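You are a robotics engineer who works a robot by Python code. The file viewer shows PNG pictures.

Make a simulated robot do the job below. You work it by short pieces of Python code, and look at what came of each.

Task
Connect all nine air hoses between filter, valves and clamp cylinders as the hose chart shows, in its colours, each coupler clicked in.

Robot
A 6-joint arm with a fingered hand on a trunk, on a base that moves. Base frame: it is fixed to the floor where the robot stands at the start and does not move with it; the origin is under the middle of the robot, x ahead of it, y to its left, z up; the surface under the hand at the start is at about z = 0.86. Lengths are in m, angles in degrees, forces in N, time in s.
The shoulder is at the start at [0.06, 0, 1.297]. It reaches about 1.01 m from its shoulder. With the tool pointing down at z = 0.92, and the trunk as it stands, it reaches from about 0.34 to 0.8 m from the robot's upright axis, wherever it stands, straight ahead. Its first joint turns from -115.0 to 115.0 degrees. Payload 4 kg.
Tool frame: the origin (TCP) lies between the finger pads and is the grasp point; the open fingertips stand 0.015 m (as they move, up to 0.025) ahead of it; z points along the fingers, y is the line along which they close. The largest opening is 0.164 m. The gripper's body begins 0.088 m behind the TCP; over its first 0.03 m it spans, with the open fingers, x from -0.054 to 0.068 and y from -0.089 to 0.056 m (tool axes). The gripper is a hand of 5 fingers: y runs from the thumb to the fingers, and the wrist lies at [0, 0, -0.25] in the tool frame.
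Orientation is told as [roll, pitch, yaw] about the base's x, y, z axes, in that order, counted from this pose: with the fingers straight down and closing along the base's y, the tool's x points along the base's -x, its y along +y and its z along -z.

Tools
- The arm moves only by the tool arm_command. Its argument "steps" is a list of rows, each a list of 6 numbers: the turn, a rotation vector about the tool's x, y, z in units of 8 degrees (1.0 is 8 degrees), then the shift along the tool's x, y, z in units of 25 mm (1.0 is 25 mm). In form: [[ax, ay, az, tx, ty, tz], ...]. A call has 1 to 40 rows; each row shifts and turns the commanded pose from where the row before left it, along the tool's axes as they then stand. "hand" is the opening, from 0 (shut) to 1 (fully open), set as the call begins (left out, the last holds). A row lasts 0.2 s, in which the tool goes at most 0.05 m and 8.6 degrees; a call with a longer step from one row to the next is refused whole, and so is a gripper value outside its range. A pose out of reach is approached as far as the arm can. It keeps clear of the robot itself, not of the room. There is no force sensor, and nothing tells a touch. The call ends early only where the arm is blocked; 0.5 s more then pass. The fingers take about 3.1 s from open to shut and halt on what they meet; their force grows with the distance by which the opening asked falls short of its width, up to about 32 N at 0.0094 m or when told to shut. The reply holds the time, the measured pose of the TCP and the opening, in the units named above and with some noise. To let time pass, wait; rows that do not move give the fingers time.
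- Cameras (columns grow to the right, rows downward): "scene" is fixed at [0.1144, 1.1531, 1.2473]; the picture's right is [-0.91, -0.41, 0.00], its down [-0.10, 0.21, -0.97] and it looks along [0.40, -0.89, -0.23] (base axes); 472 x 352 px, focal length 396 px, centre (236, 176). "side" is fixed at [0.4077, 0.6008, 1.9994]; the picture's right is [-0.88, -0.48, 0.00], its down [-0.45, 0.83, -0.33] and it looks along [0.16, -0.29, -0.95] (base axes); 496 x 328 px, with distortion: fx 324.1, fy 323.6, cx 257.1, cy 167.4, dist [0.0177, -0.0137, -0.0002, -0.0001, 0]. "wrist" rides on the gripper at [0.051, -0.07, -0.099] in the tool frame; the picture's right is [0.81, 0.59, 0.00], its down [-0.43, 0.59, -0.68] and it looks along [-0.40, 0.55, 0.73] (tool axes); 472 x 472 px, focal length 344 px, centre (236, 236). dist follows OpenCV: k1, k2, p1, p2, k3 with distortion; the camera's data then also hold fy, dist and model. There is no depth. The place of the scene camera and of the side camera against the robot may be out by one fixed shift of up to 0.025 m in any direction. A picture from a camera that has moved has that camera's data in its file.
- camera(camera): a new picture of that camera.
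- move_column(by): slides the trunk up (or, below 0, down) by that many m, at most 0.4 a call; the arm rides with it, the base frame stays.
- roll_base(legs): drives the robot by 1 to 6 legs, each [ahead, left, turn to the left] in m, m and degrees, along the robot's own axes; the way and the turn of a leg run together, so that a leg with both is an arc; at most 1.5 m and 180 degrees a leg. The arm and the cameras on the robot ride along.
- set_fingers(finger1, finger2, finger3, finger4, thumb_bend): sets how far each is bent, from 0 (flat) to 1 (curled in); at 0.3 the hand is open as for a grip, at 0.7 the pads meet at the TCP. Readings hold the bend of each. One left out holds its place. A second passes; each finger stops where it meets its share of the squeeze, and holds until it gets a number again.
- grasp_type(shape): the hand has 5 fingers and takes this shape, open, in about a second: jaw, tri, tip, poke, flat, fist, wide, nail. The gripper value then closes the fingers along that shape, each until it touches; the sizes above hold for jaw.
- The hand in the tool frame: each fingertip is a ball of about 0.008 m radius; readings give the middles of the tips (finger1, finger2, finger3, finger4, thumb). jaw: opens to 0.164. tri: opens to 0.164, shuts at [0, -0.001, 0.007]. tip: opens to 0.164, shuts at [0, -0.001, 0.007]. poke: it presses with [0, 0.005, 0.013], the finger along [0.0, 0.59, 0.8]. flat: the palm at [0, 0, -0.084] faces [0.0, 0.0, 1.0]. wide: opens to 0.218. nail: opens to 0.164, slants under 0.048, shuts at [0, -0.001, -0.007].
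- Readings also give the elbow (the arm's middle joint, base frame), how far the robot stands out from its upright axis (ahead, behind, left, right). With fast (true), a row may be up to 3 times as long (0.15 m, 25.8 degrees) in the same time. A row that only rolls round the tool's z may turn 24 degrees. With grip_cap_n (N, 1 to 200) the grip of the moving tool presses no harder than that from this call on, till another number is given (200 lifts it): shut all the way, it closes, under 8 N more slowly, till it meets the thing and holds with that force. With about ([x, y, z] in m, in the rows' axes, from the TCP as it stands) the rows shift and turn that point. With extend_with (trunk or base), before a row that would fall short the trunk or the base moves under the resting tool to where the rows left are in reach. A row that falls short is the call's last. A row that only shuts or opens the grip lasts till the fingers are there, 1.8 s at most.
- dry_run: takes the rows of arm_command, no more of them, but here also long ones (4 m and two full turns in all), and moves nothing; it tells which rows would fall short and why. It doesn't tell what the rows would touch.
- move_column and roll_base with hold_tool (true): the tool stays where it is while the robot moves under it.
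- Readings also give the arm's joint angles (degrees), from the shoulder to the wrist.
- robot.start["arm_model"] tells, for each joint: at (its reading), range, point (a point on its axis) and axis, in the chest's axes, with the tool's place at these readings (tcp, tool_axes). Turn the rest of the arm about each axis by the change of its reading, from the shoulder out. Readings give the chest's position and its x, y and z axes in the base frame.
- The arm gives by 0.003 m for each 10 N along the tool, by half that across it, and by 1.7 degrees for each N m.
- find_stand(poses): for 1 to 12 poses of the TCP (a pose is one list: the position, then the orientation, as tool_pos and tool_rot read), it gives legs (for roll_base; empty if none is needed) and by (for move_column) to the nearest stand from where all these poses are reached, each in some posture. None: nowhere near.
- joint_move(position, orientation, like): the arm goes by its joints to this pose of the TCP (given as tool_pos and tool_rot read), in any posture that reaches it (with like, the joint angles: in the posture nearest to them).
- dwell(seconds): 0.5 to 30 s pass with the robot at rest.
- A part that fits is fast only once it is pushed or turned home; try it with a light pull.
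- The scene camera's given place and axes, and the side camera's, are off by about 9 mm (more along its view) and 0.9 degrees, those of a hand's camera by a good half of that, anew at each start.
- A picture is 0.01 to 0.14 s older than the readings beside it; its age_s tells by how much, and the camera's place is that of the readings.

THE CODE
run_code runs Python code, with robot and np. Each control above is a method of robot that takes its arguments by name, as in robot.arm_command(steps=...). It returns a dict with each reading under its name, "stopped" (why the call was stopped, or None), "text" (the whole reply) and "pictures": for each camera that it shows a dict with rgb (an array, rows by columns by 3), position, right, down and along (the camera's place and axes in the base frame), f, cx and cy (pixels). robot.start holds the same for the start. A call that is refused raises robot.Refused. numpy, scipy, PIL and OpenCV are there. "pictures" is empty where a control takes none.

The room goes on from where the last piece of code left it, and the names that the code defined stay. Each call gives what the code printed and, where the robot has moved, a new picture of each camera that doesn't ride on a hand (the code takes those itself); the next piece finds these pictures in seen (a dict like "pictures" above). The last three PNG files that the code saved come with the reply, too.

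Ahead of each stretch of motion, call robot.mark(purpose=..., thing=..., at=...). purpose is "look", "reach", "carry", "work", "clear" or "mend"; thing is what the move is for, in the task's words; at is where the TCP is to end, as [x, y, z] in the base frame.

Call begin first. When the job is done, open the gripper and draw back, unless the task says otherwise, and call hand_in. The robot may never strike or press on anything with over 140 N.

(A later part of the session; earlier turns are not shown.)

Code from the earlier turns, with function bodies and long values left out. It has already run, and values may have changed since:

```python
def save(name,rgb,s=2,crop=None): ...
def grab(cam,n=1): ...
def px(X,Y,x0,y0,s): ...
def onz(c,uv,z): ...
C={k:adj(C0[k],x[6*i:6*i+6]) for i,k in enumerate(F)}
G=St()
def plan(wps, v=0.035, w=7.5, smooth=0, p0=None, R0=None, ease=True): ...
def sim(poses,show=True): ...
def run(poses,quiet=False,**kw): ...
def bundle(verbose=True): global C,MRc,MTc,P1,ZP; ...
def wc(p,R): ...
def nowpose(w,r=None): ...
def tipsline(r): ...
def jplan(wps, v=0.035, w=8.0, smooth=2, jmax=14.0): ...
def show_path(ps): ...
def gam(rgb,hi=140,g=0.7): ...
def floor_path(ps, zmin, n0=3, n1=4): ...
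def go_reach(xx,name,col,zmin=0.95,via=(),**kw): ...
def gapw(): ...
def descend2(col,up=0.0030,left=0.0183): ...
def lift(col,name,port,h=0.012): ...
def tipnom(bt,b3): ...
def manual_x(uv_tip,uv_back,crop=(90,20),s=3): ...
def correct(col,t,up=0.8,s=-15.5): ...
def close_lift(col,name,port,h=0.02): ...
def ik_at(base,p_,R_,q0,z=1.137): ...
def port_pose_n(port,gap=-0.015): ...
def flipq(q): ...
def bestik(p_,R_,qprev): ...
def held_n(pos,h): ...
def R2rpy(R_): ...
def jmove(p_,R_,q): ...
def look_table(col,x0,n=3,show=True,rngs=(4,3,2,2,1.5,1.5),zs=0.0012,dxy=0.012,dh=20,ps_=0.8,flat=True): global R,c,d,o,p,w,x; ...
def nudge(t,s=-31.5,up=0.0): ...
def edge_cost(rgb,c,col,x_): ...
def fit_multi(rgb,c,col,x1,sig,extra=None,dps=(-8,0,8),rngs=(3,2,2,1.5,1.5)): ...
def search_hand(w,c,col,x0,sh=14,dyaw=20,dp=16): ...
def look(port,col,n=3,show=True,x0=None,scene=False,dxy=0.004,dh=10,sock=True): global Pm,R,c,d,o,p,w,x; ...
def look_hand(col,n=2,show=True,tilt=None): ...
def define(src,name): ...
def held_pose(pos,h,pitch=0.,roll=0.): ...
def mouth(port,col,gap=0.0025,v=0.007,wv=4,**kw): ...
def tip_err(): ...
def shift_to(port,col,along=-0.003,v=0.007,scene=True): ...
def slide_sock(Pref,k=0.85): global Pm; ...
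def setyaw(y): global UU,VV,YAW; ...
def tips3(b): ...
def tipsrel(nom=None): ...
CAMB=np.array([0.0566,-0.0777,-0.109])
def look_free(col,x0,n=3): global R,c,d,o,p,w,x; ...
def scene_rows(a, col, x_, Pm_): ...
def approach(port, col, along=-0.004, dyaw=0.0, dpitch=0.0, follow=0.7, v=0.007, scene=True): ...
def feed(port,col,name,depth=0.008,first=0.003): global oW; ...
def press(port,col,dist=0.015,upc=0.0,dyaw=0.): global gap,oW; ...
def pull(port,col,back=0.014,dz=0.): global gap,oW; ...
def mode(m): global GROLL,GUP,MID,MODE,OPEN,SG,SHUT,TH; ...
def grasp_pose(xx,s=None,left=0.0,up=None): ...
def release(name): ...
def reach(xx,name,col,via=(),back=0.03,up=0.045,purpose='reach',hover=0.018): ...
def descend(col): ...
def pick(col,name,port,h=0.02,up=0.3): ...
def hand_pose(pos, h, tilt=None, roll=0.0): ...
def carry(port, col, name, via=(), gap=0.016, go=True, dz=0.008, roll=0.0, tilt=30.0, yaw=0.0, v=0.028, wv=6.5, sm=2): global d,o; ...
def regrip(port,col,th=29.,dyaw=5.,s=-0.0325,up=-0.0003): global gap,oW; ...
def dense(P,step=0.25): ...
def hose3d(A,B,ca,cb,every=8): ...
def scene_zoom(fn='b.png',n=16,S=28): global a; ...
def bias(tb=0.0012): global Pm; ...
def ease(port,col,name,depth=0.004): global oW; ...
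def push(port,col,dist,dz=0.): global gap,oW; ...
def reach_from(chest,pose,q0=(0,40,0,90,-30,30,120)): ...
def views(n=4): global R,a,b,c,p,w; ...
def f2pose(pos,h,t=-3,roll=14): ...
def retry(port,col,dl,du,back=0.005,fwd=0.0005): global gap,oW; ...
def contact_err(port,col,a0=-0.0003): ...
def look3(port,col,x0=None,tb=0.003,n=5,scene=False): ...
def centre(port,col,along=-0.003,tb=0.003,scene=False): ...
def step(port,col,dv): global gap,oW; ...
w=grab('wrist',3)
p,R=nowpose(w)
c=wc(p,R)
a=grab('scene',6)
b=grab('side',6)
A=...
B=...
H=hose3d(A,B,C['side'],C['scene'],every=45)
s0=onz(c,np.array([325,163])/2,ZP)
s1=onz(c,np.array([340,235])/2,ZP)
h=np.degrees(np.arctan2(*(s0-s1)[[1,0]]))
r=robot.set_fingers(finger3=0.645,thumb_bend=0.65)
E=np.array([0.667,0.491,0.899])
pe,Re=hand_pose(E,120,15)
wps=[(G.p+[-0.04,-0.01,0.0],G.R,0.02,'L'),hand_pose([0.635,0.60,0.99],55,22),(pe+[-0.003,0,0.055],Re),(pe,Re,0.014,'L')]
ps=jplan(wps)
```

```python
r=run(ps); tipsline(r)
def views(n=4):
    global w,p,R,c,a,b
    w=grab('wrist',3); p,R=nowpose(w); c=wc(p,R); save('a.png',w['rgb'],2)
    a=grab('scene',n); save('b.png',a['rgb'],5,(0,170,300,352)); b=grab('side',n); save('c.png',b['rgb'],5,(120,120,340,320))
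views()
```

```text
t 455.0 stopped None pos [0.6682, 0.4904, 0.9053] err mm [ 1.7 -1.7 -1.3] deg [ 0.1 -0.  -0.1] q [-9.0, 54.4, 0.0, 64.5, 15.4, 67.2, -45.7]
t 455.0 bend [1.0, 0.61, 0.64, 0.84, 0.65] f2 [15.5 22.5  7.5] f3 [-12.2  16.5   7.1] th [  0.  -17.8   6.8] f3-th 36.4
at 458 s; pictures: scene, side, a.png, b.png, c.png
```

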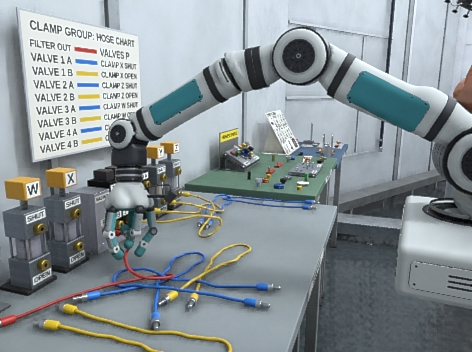

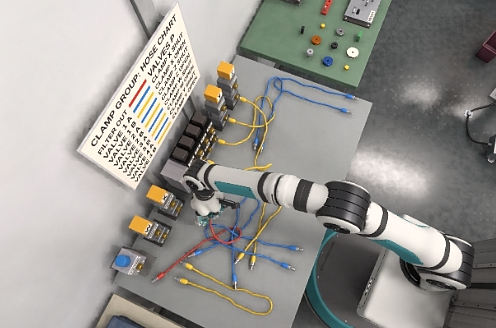

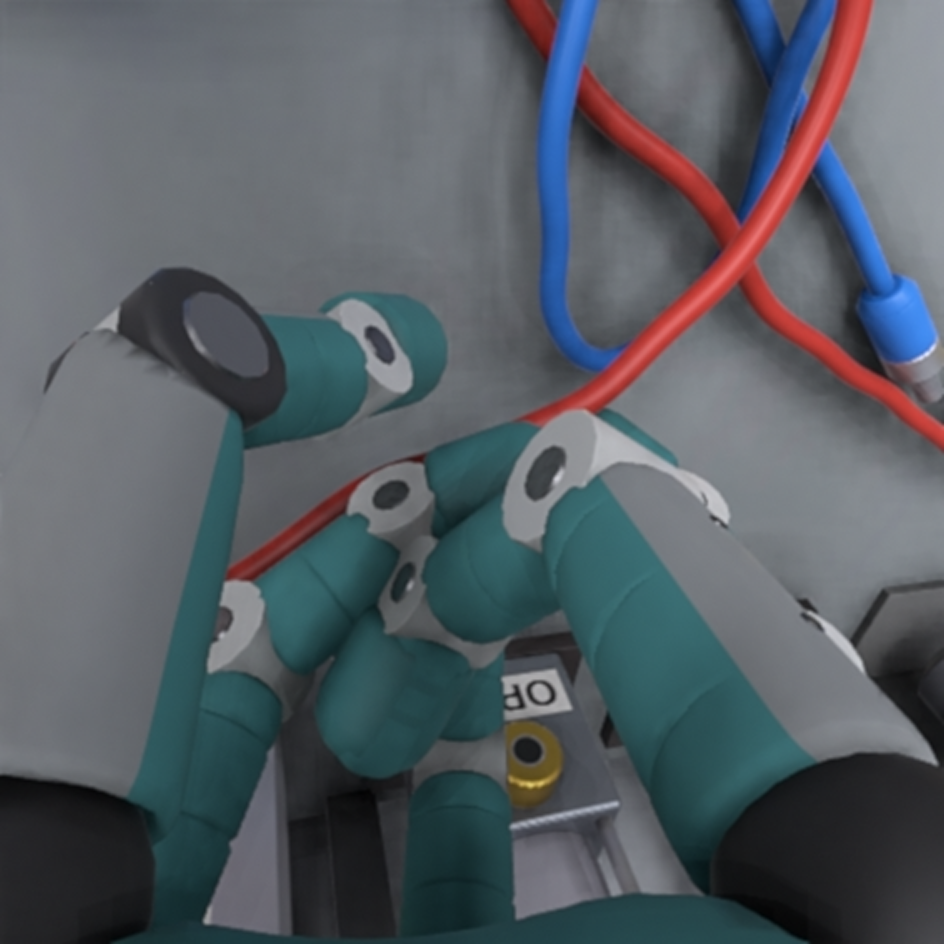

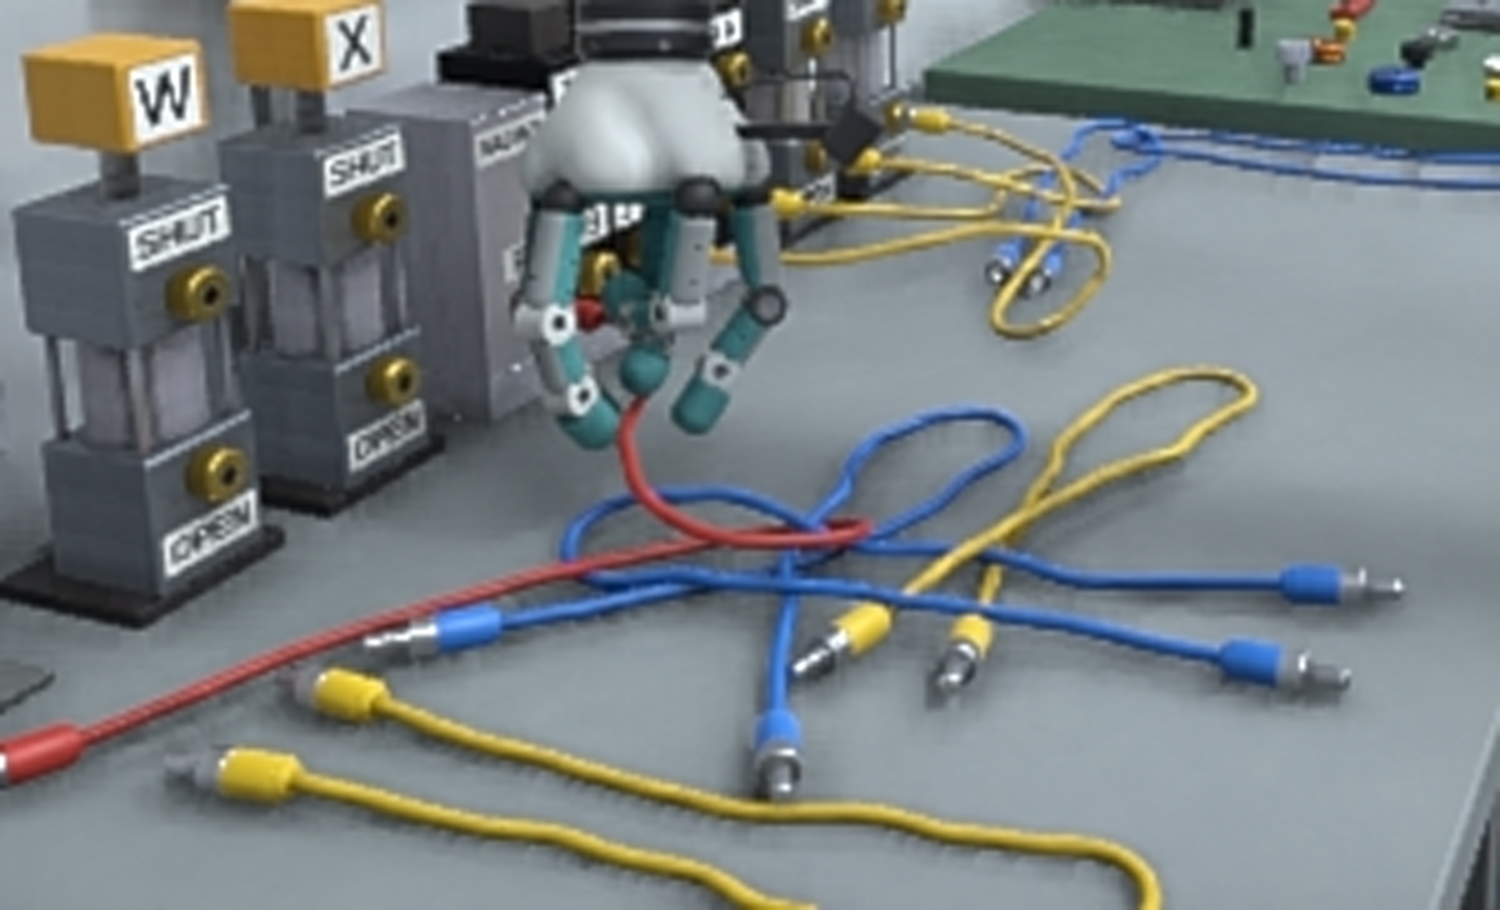

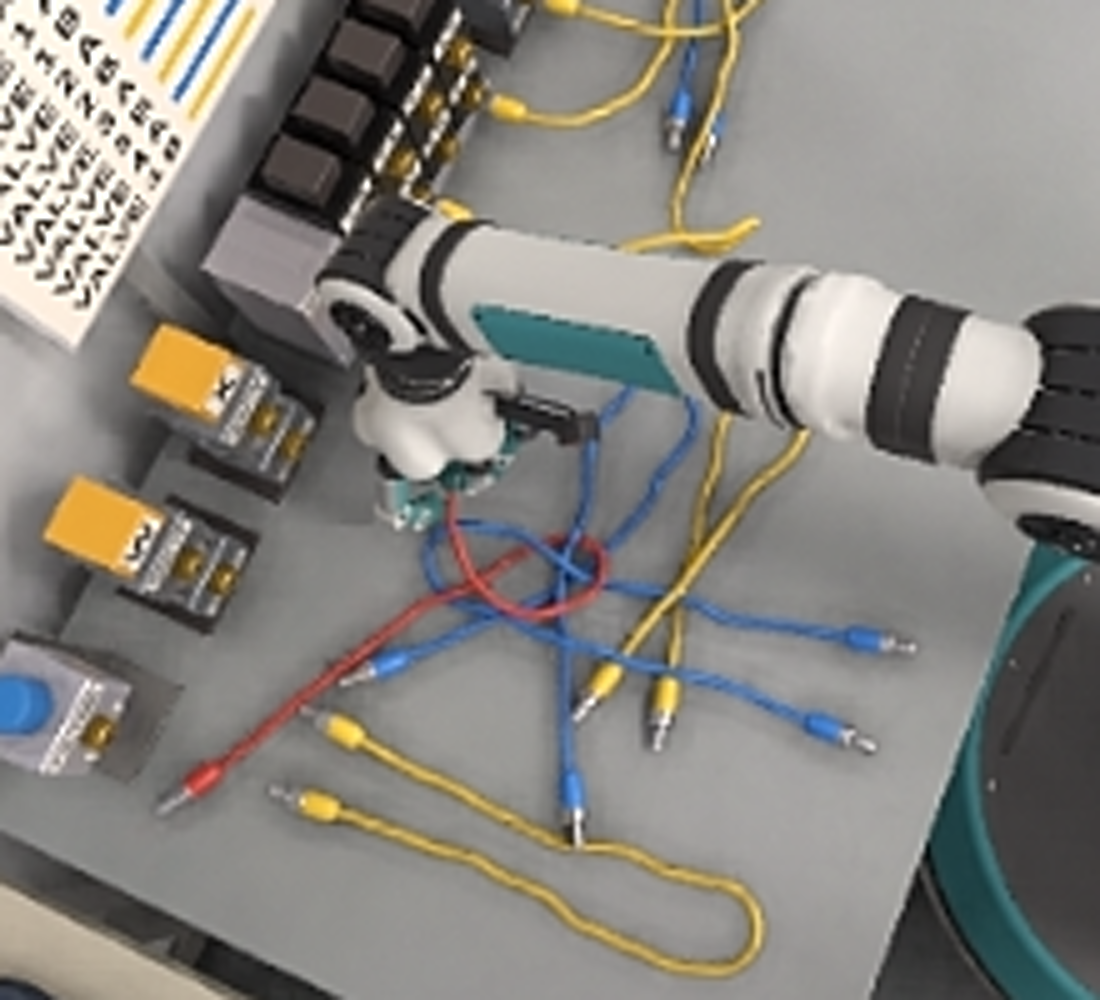

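```python
r=robot.set_fingers(finger3=0.70,thumb_bend=0.70); G.last=r; tipsline(r)
ps=plan([hand_pose([0.655,0.487,0.945],125,15),hand_pose([0.63,0.468,0.965],138,17),hand_pose([0.605,0.44,0.955],150,20)],v=0.012,w=5,smooth=1.5); Q,e=sim(ps)
r=run(ps); tipsline(r); views()
```

```text
t 461.8 bend [1.0, 0.61, 0.7, 0.84, 0.72] f2 [15.5 22.5  7.5] f3 [-4.8  7.7  7.1] th [ 0.1 -6.9  5.7] f3-th 15.5
rows 12 min [ -9.  46.   0.  65.  12.  68. -76.] max [ -6.  54.   0.  72.  15.  79. -46.] end [ -6.  46.   0.  72.  12.  79. -76.] err 0.0 maxstep 4.2
t 464.7 stopped None pos [0.6055, 0.4407, 0.9627] err mm [0.9 0.3 0.1] deg [ 0.2 -0.  -0.1] q [-6.1, 46.1, 0.0, 71.7, 12.0, 78.7, -75.9]
t 464.7 bend [1.0, 0.61, 0.69, 0.84, 0.72] f2 [15.5 22.5  7.5] f3 [-5.8  8.   6.8] th [-0.2 -6.   4.7] f3-th 15.2
at 466 s; pictures: scene, side, a.png, b.png, c.png
```

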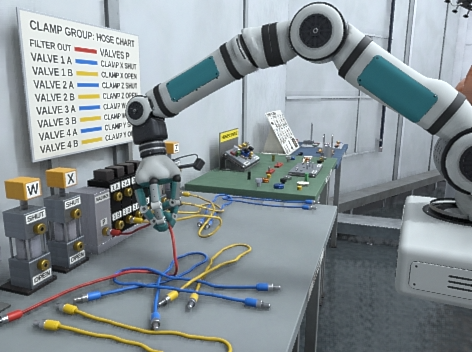

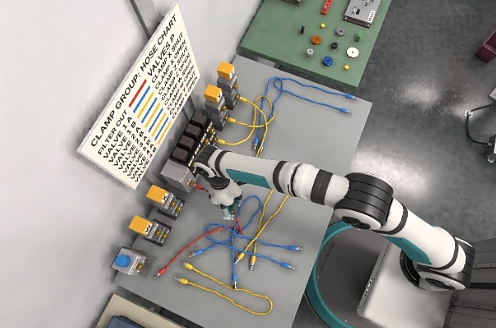

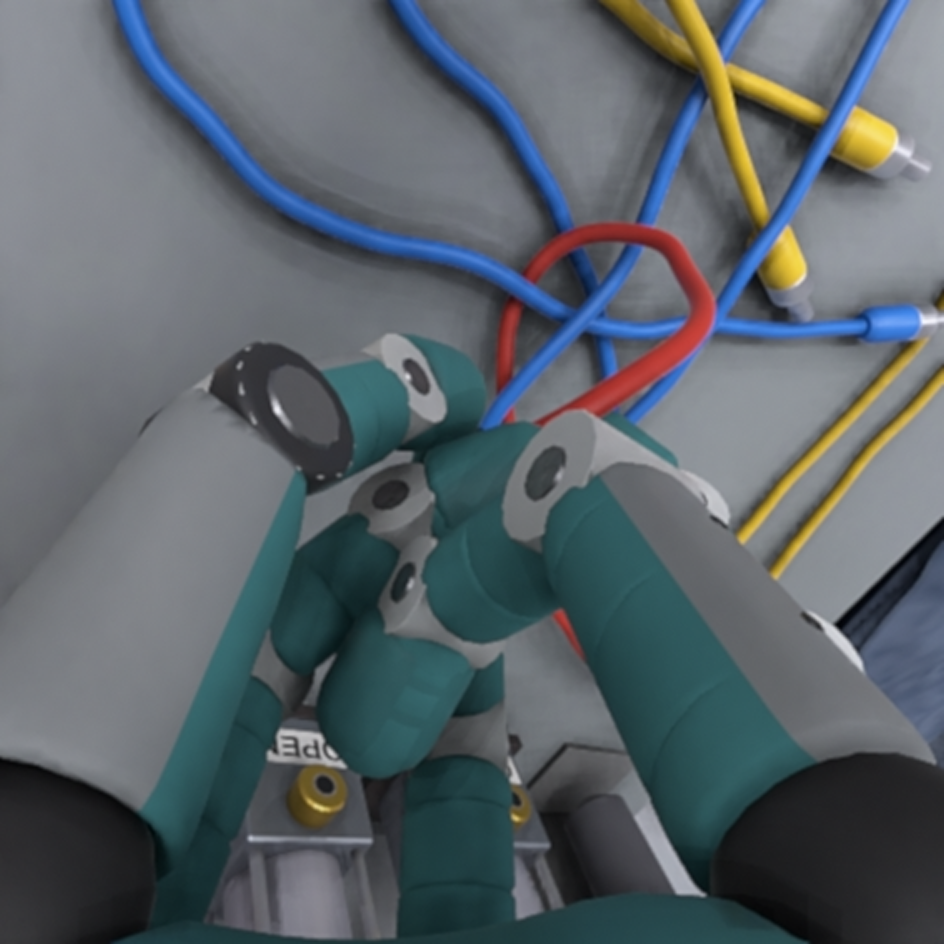

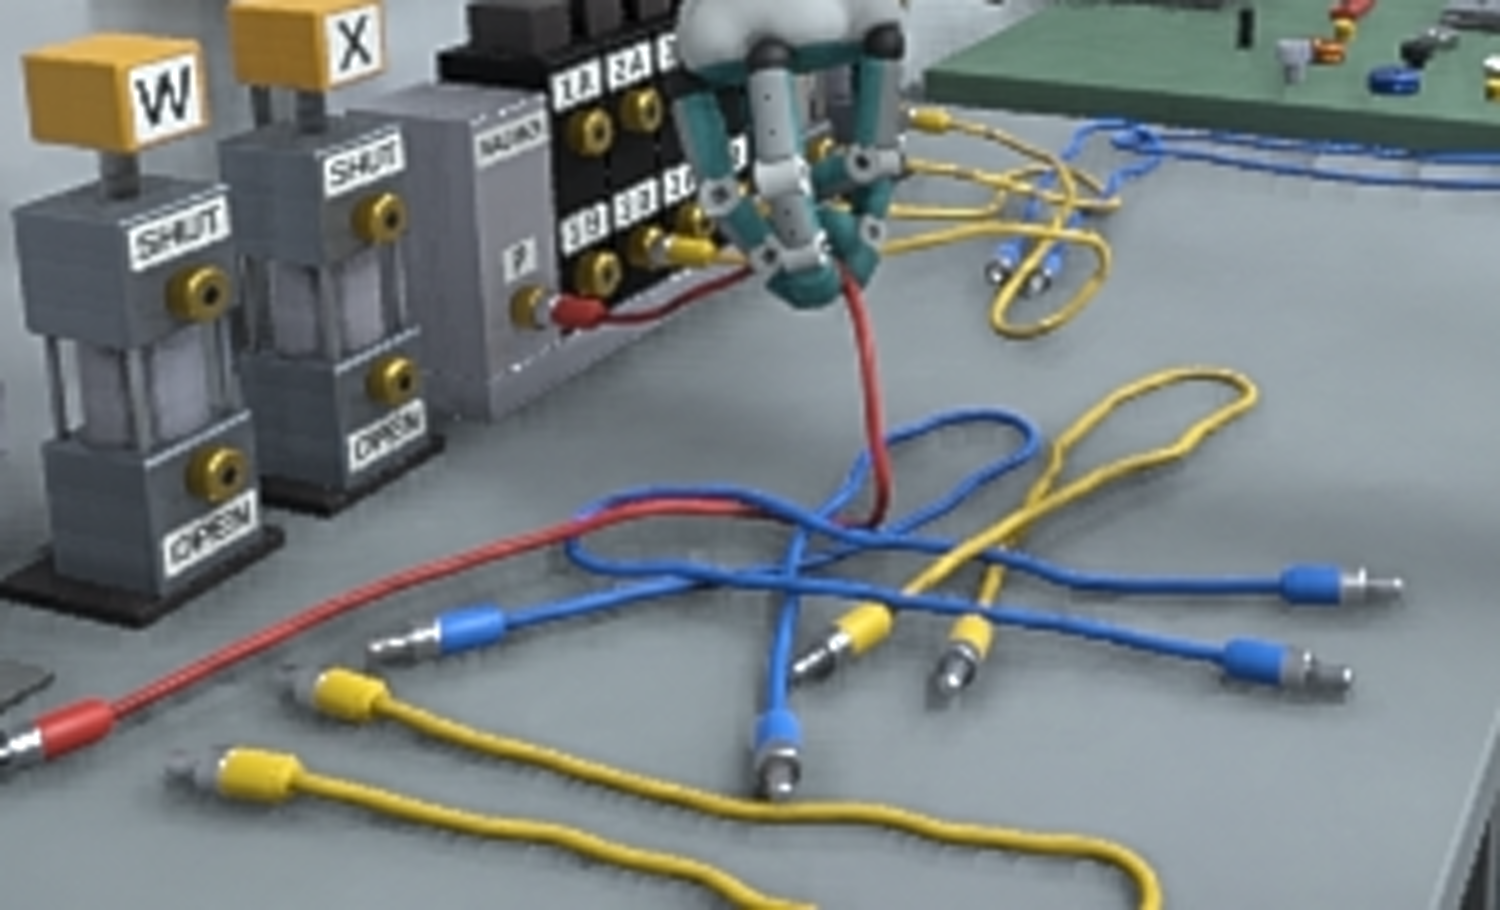

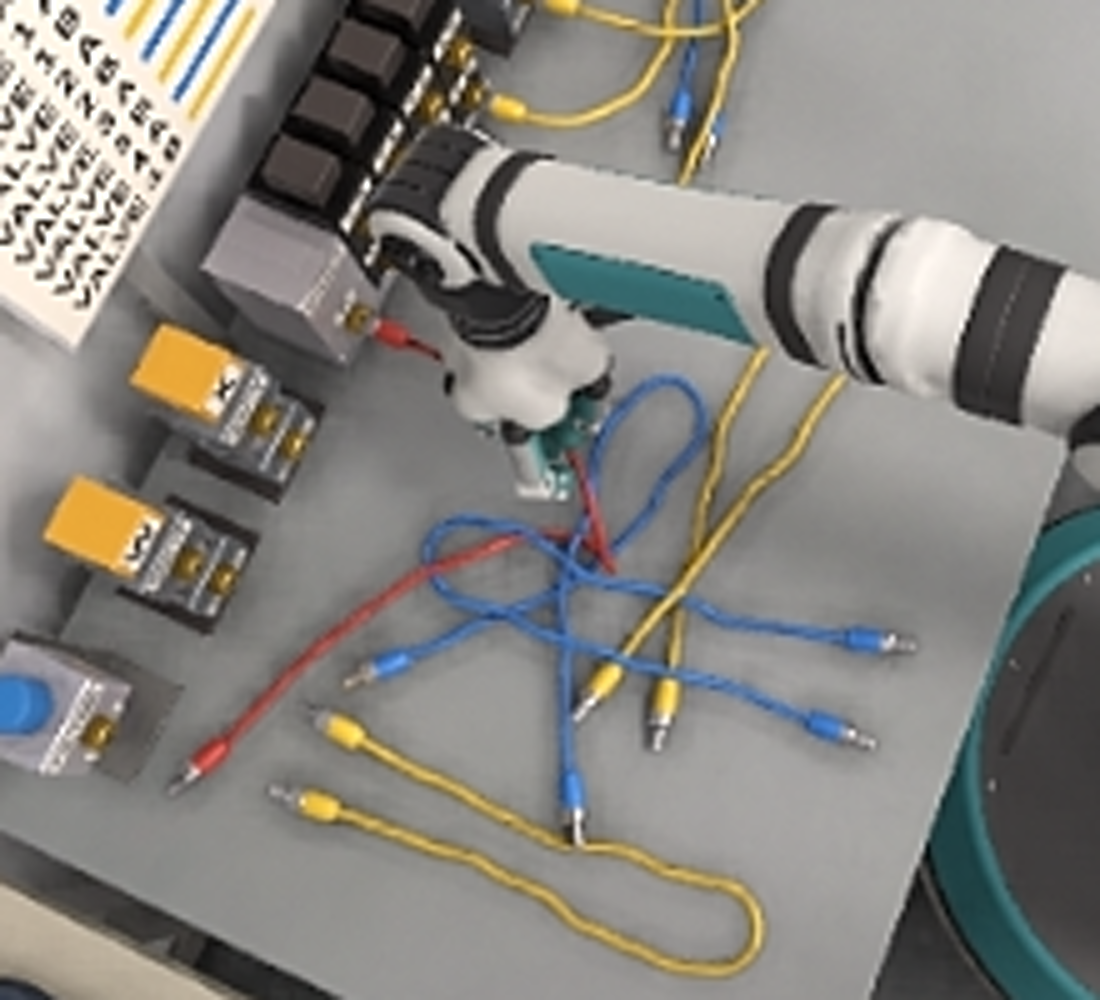

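```python
ps=plan([hand_pose([0.588,0.425,0.925],148,15),hand_pose([0.580,0.422,0.897],146,14)],v=0.012,w=5,smooth=1.2); Q,e=sim(ps)
r=run(ps); tipsline(r); views()
```

```text
rows 7 min [ -6.  42.   0.  73.  10.  62. -76.] max [ -6.  46.   0.  86.  12.  77. -73.] end [ -6.  43.   0.  86.  10.  62. -73.] err 0.0 maxstep 3.4
t 467.6 stopped None pos [0.5807, 0.4231, 0.9051] err mm [1.7 0.2 0.6] deg [-0.3  0.1  0.2] q [-6.0, 42.7, 0.0, 85.8, 9.8, 62.8, -73.4]
t 467.6 bend [1.0, 0.61, 0.69, 0.84, 0.72] f2 [15.4 22.   6.5] f3 [-6.4  6.7  6.9] th [-0.2 -6.   4.7] f3-th 14.3
at 468 s; pictures: scene, side, a.png, b.png, c.png
```

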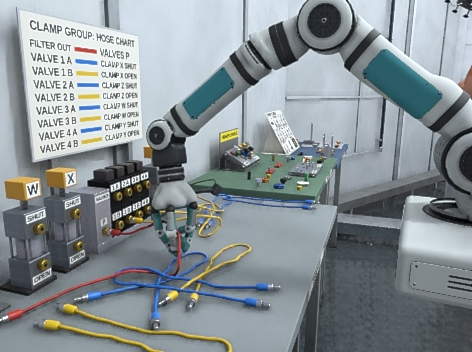

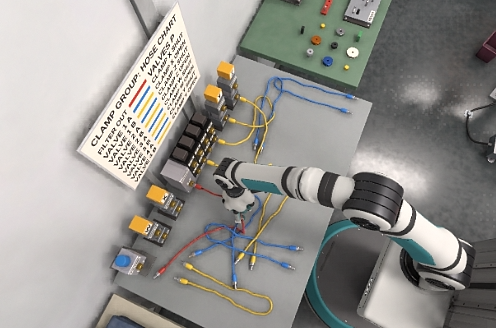

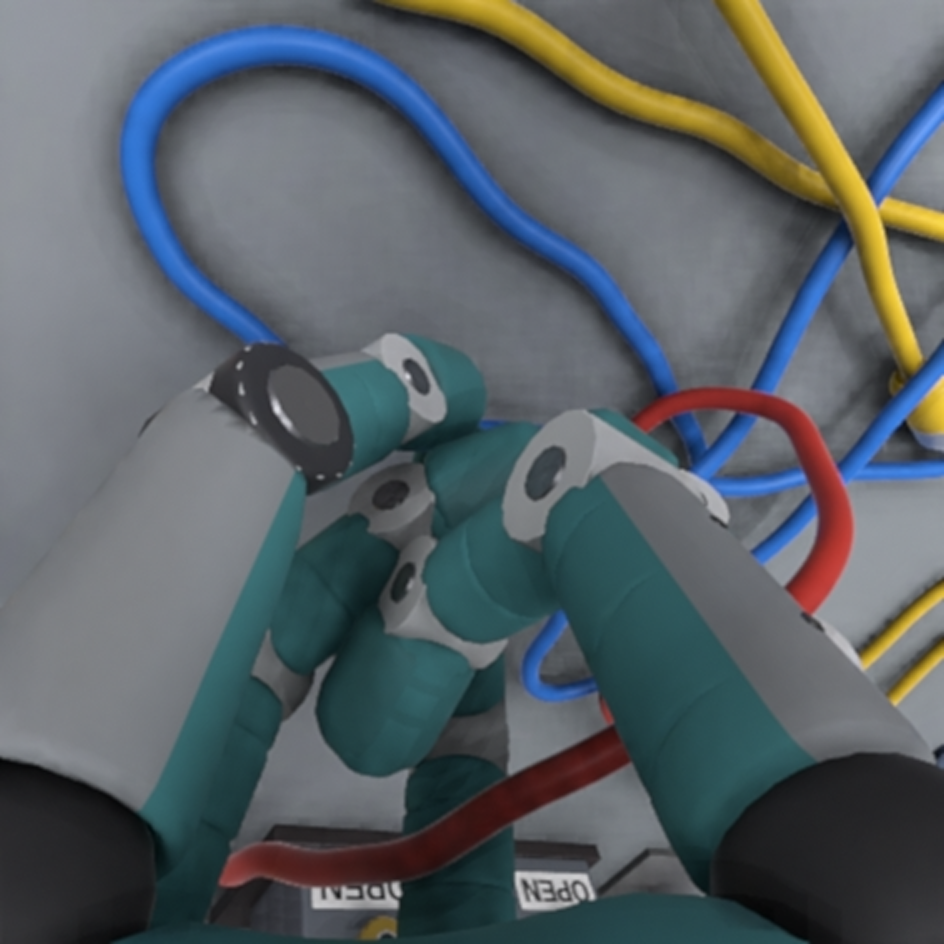

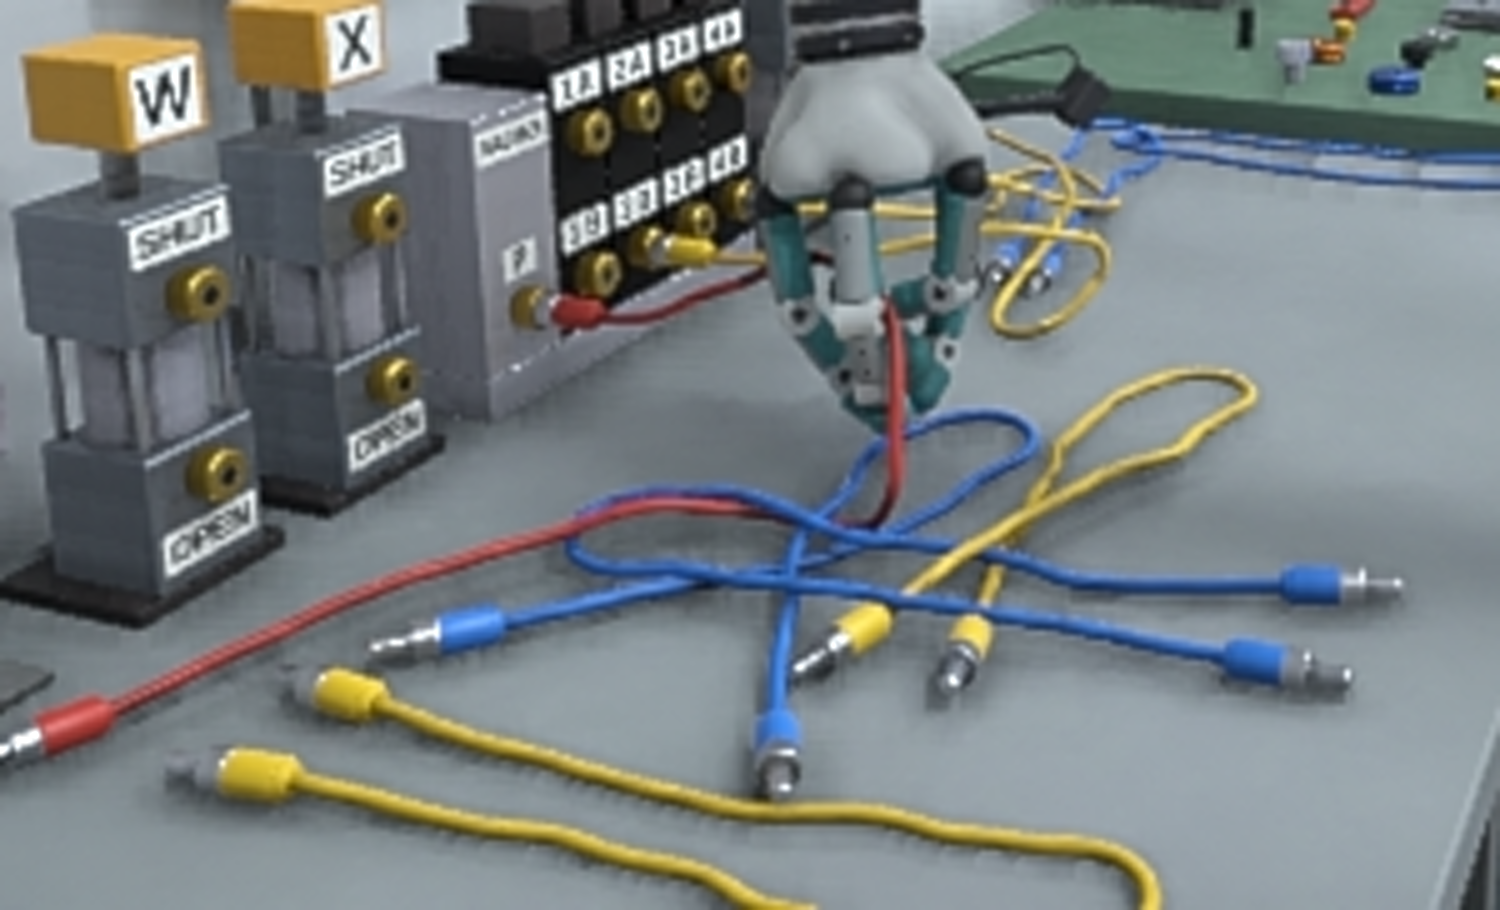

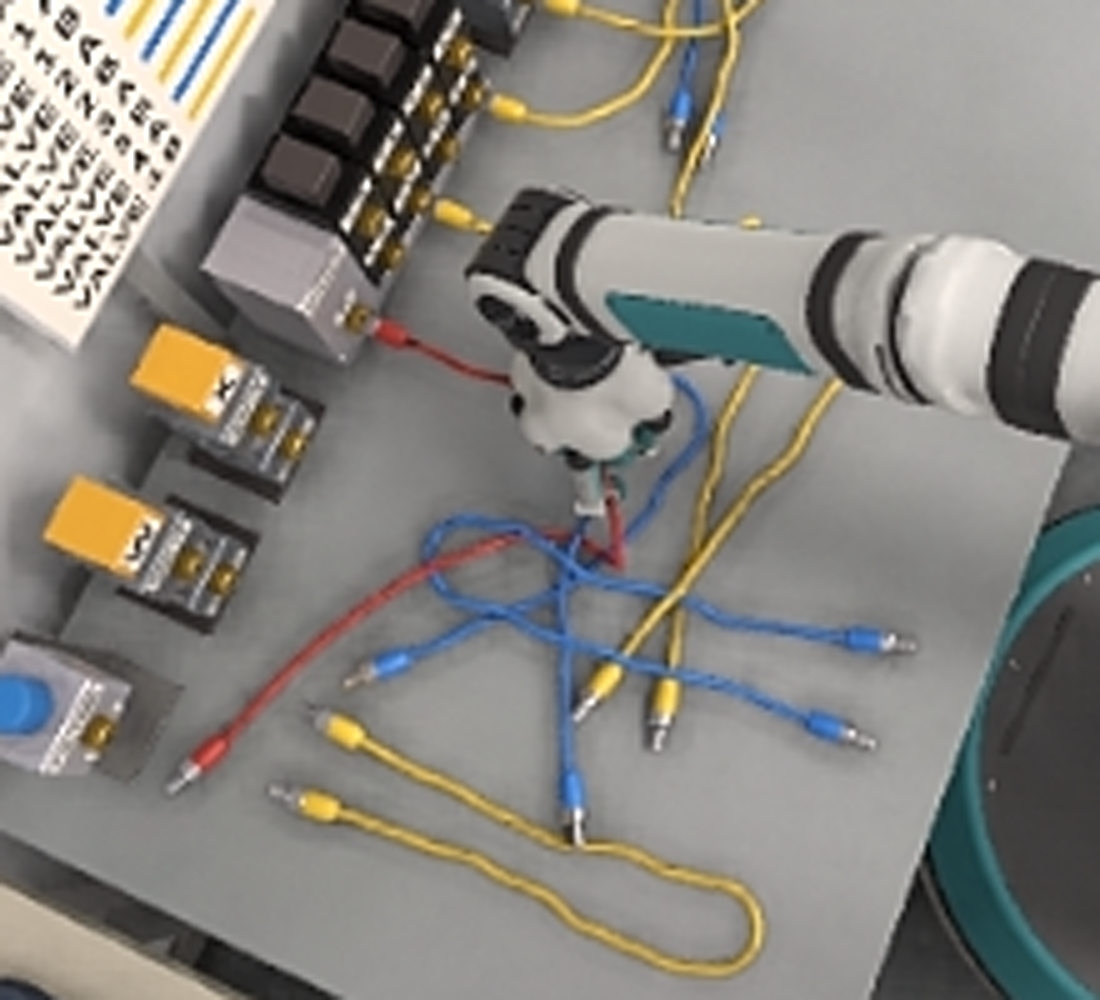

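```python
r=robot.set_fingers(finger2=0.55,finger3=0.6,thumb_bend=0.65); G.last=r; tipsline(r)
robot.mark(purpose='clear',thing='red hose',at=[0.6,0.45,1.0])
ps=plan([hand_pose([0.584,0.424,0.935],144,12),hand_pose([0.595,0.44,0.985],135,12)],v=0.014,w=5,smooth=1.2); Q,e=sim(ps)
r=run(ps); tipsline(r); views()
```

```text
t 468.6 bend [1.0, 0.55, 0.61, 0.84, 0.65] f2 [23.  30.9  7. ] f3 [-16.4  22.3   6.7] th [  1.2 -16.7   5.7] f3-th 42.8
rows 8 min [ -7.  36.   0.  83.   9.  63. -73.] max [ -6.  42.   0.  86.  10.  69. -60.] end [ -7.  36.   0.  83.  10.  69. -60.] err 0.0 maxstep 2.6
t 470.5 stopped None pos [0.5944, 0.4423, 0.9943] err mm [0.4 1.1 1.8] deg [-0.3  0.  -0.2] q [-7.4, 35.7, 0.0, 83.3, 9.9, 68.6, -59.6]
t 470.5 bend [1.0, 0.55, 0.6, 0.84, 0.65] f2 [23.  30.9  7. ] f3 [-16.9  22.6   6.8] th [  0.2 -16.9   6.8] f3-th 43.0
at 471 s; pictures: scene, side, a.png, b.png, c.png
```

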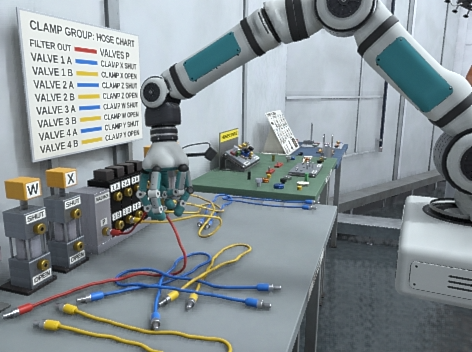

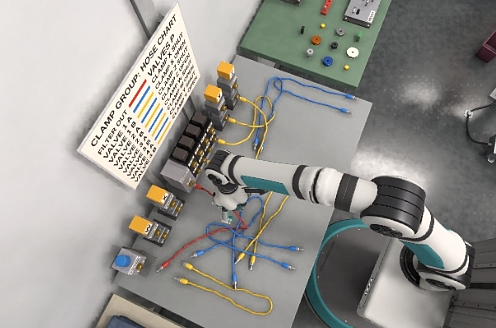

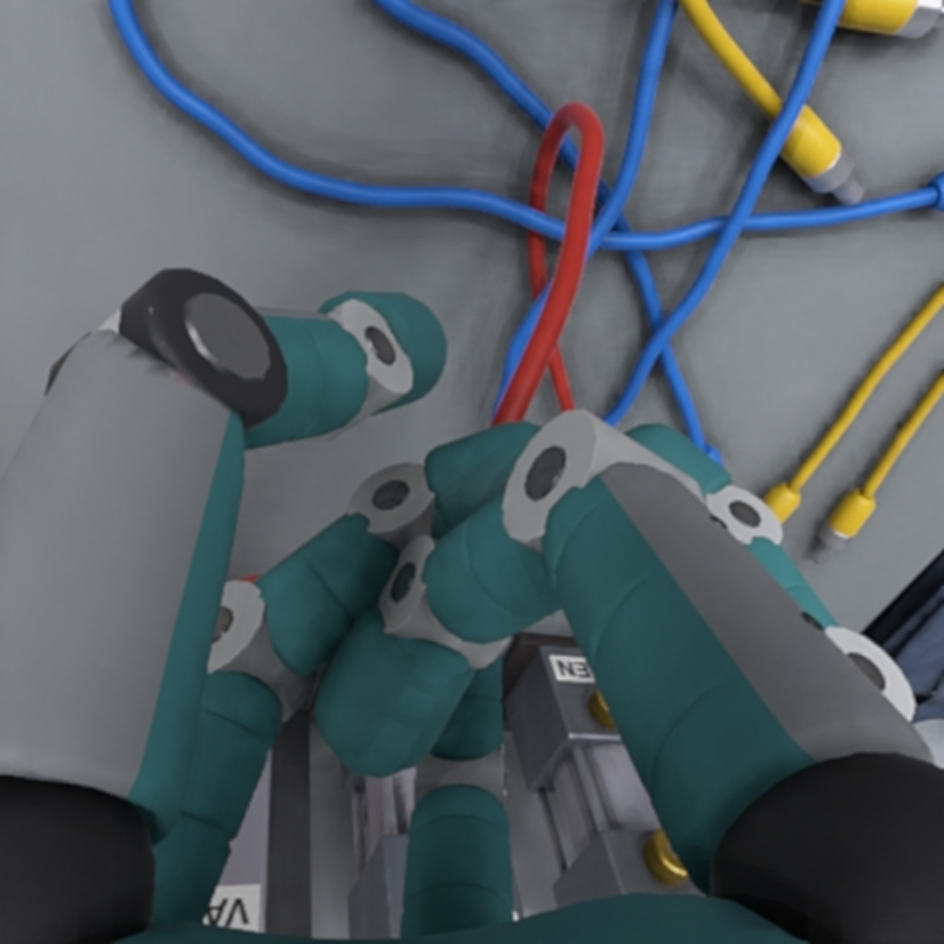

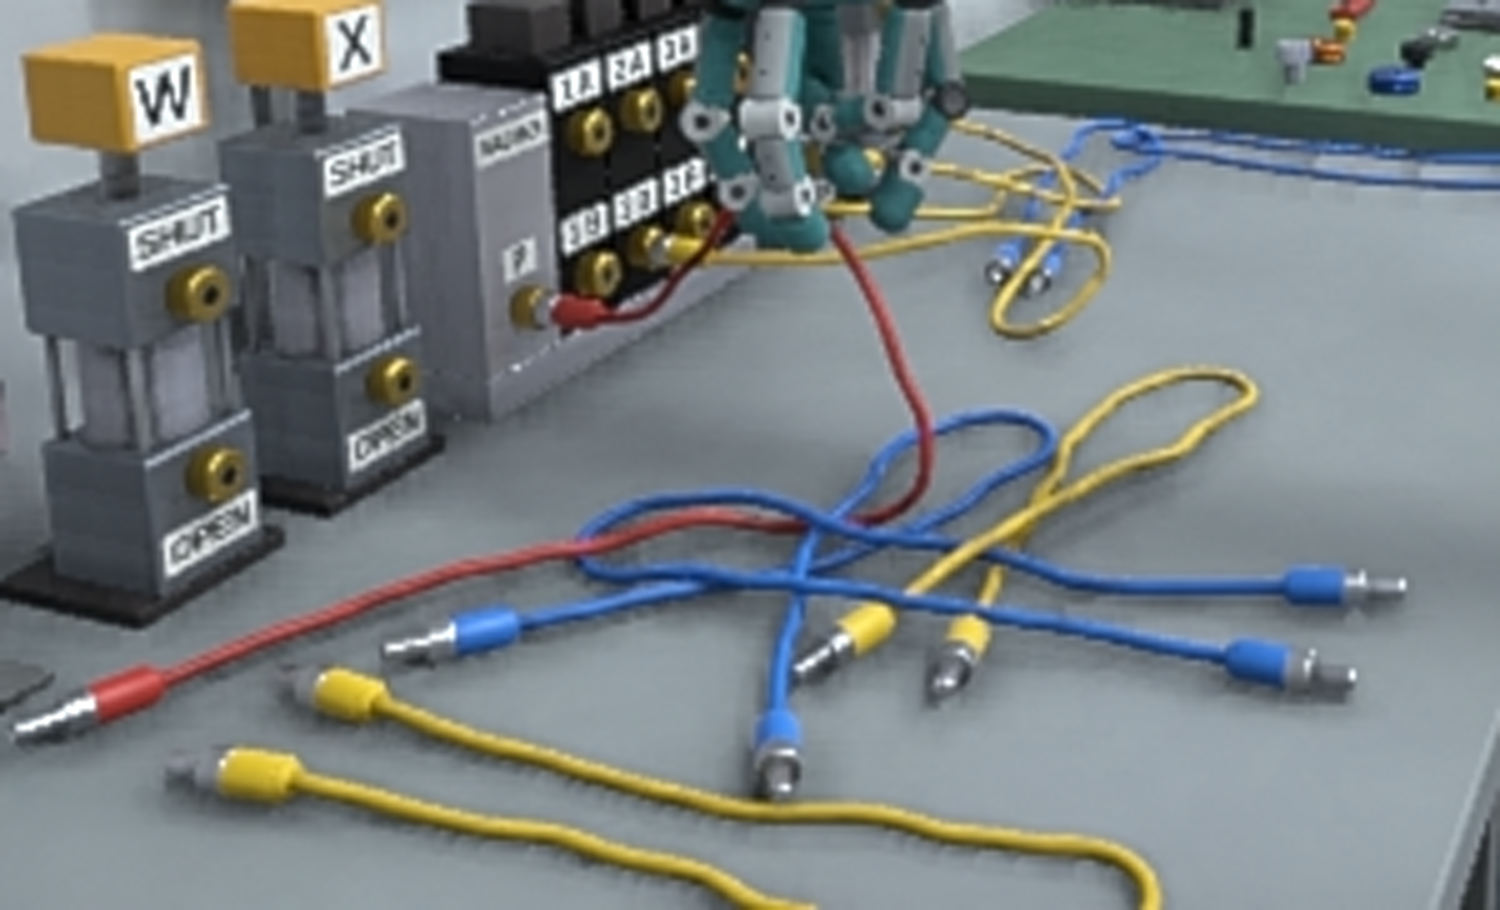

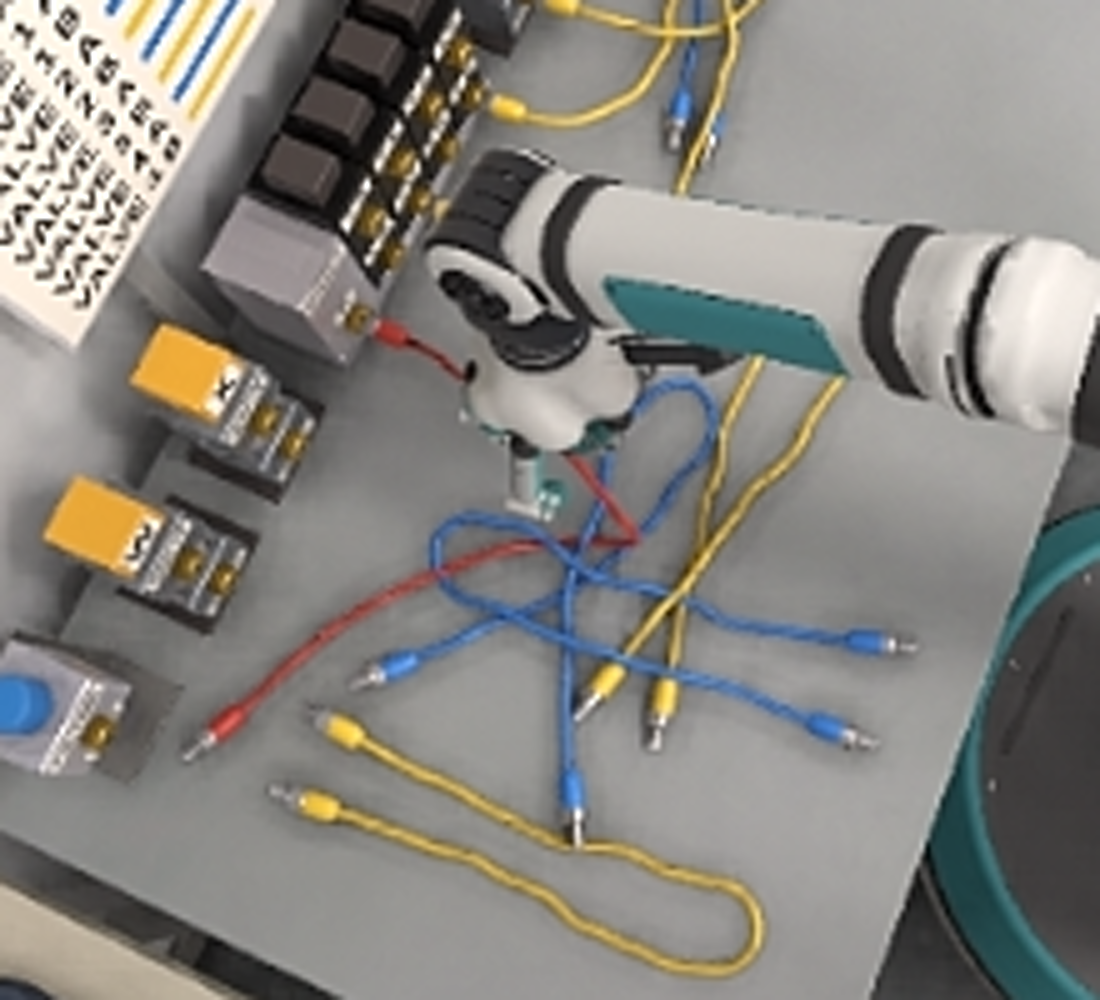

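```python
r=robot.set_fingers(finger2=0.36,finger3=0.36); G.last=r; tipsline(r); robot.dwell(seconds=0.6); views()
```

```text
t 471.7 bend [1.0, 0.36, 0.38, 0.84, 0.65] f2 [45.  62.5  7.5] f3 [-43.2  58.6   7.5] th [ -0.3 -19.2   7.7] f3-th 88.8
at 475 s; pictures: scene, side, a.png, b.png, c.png
```

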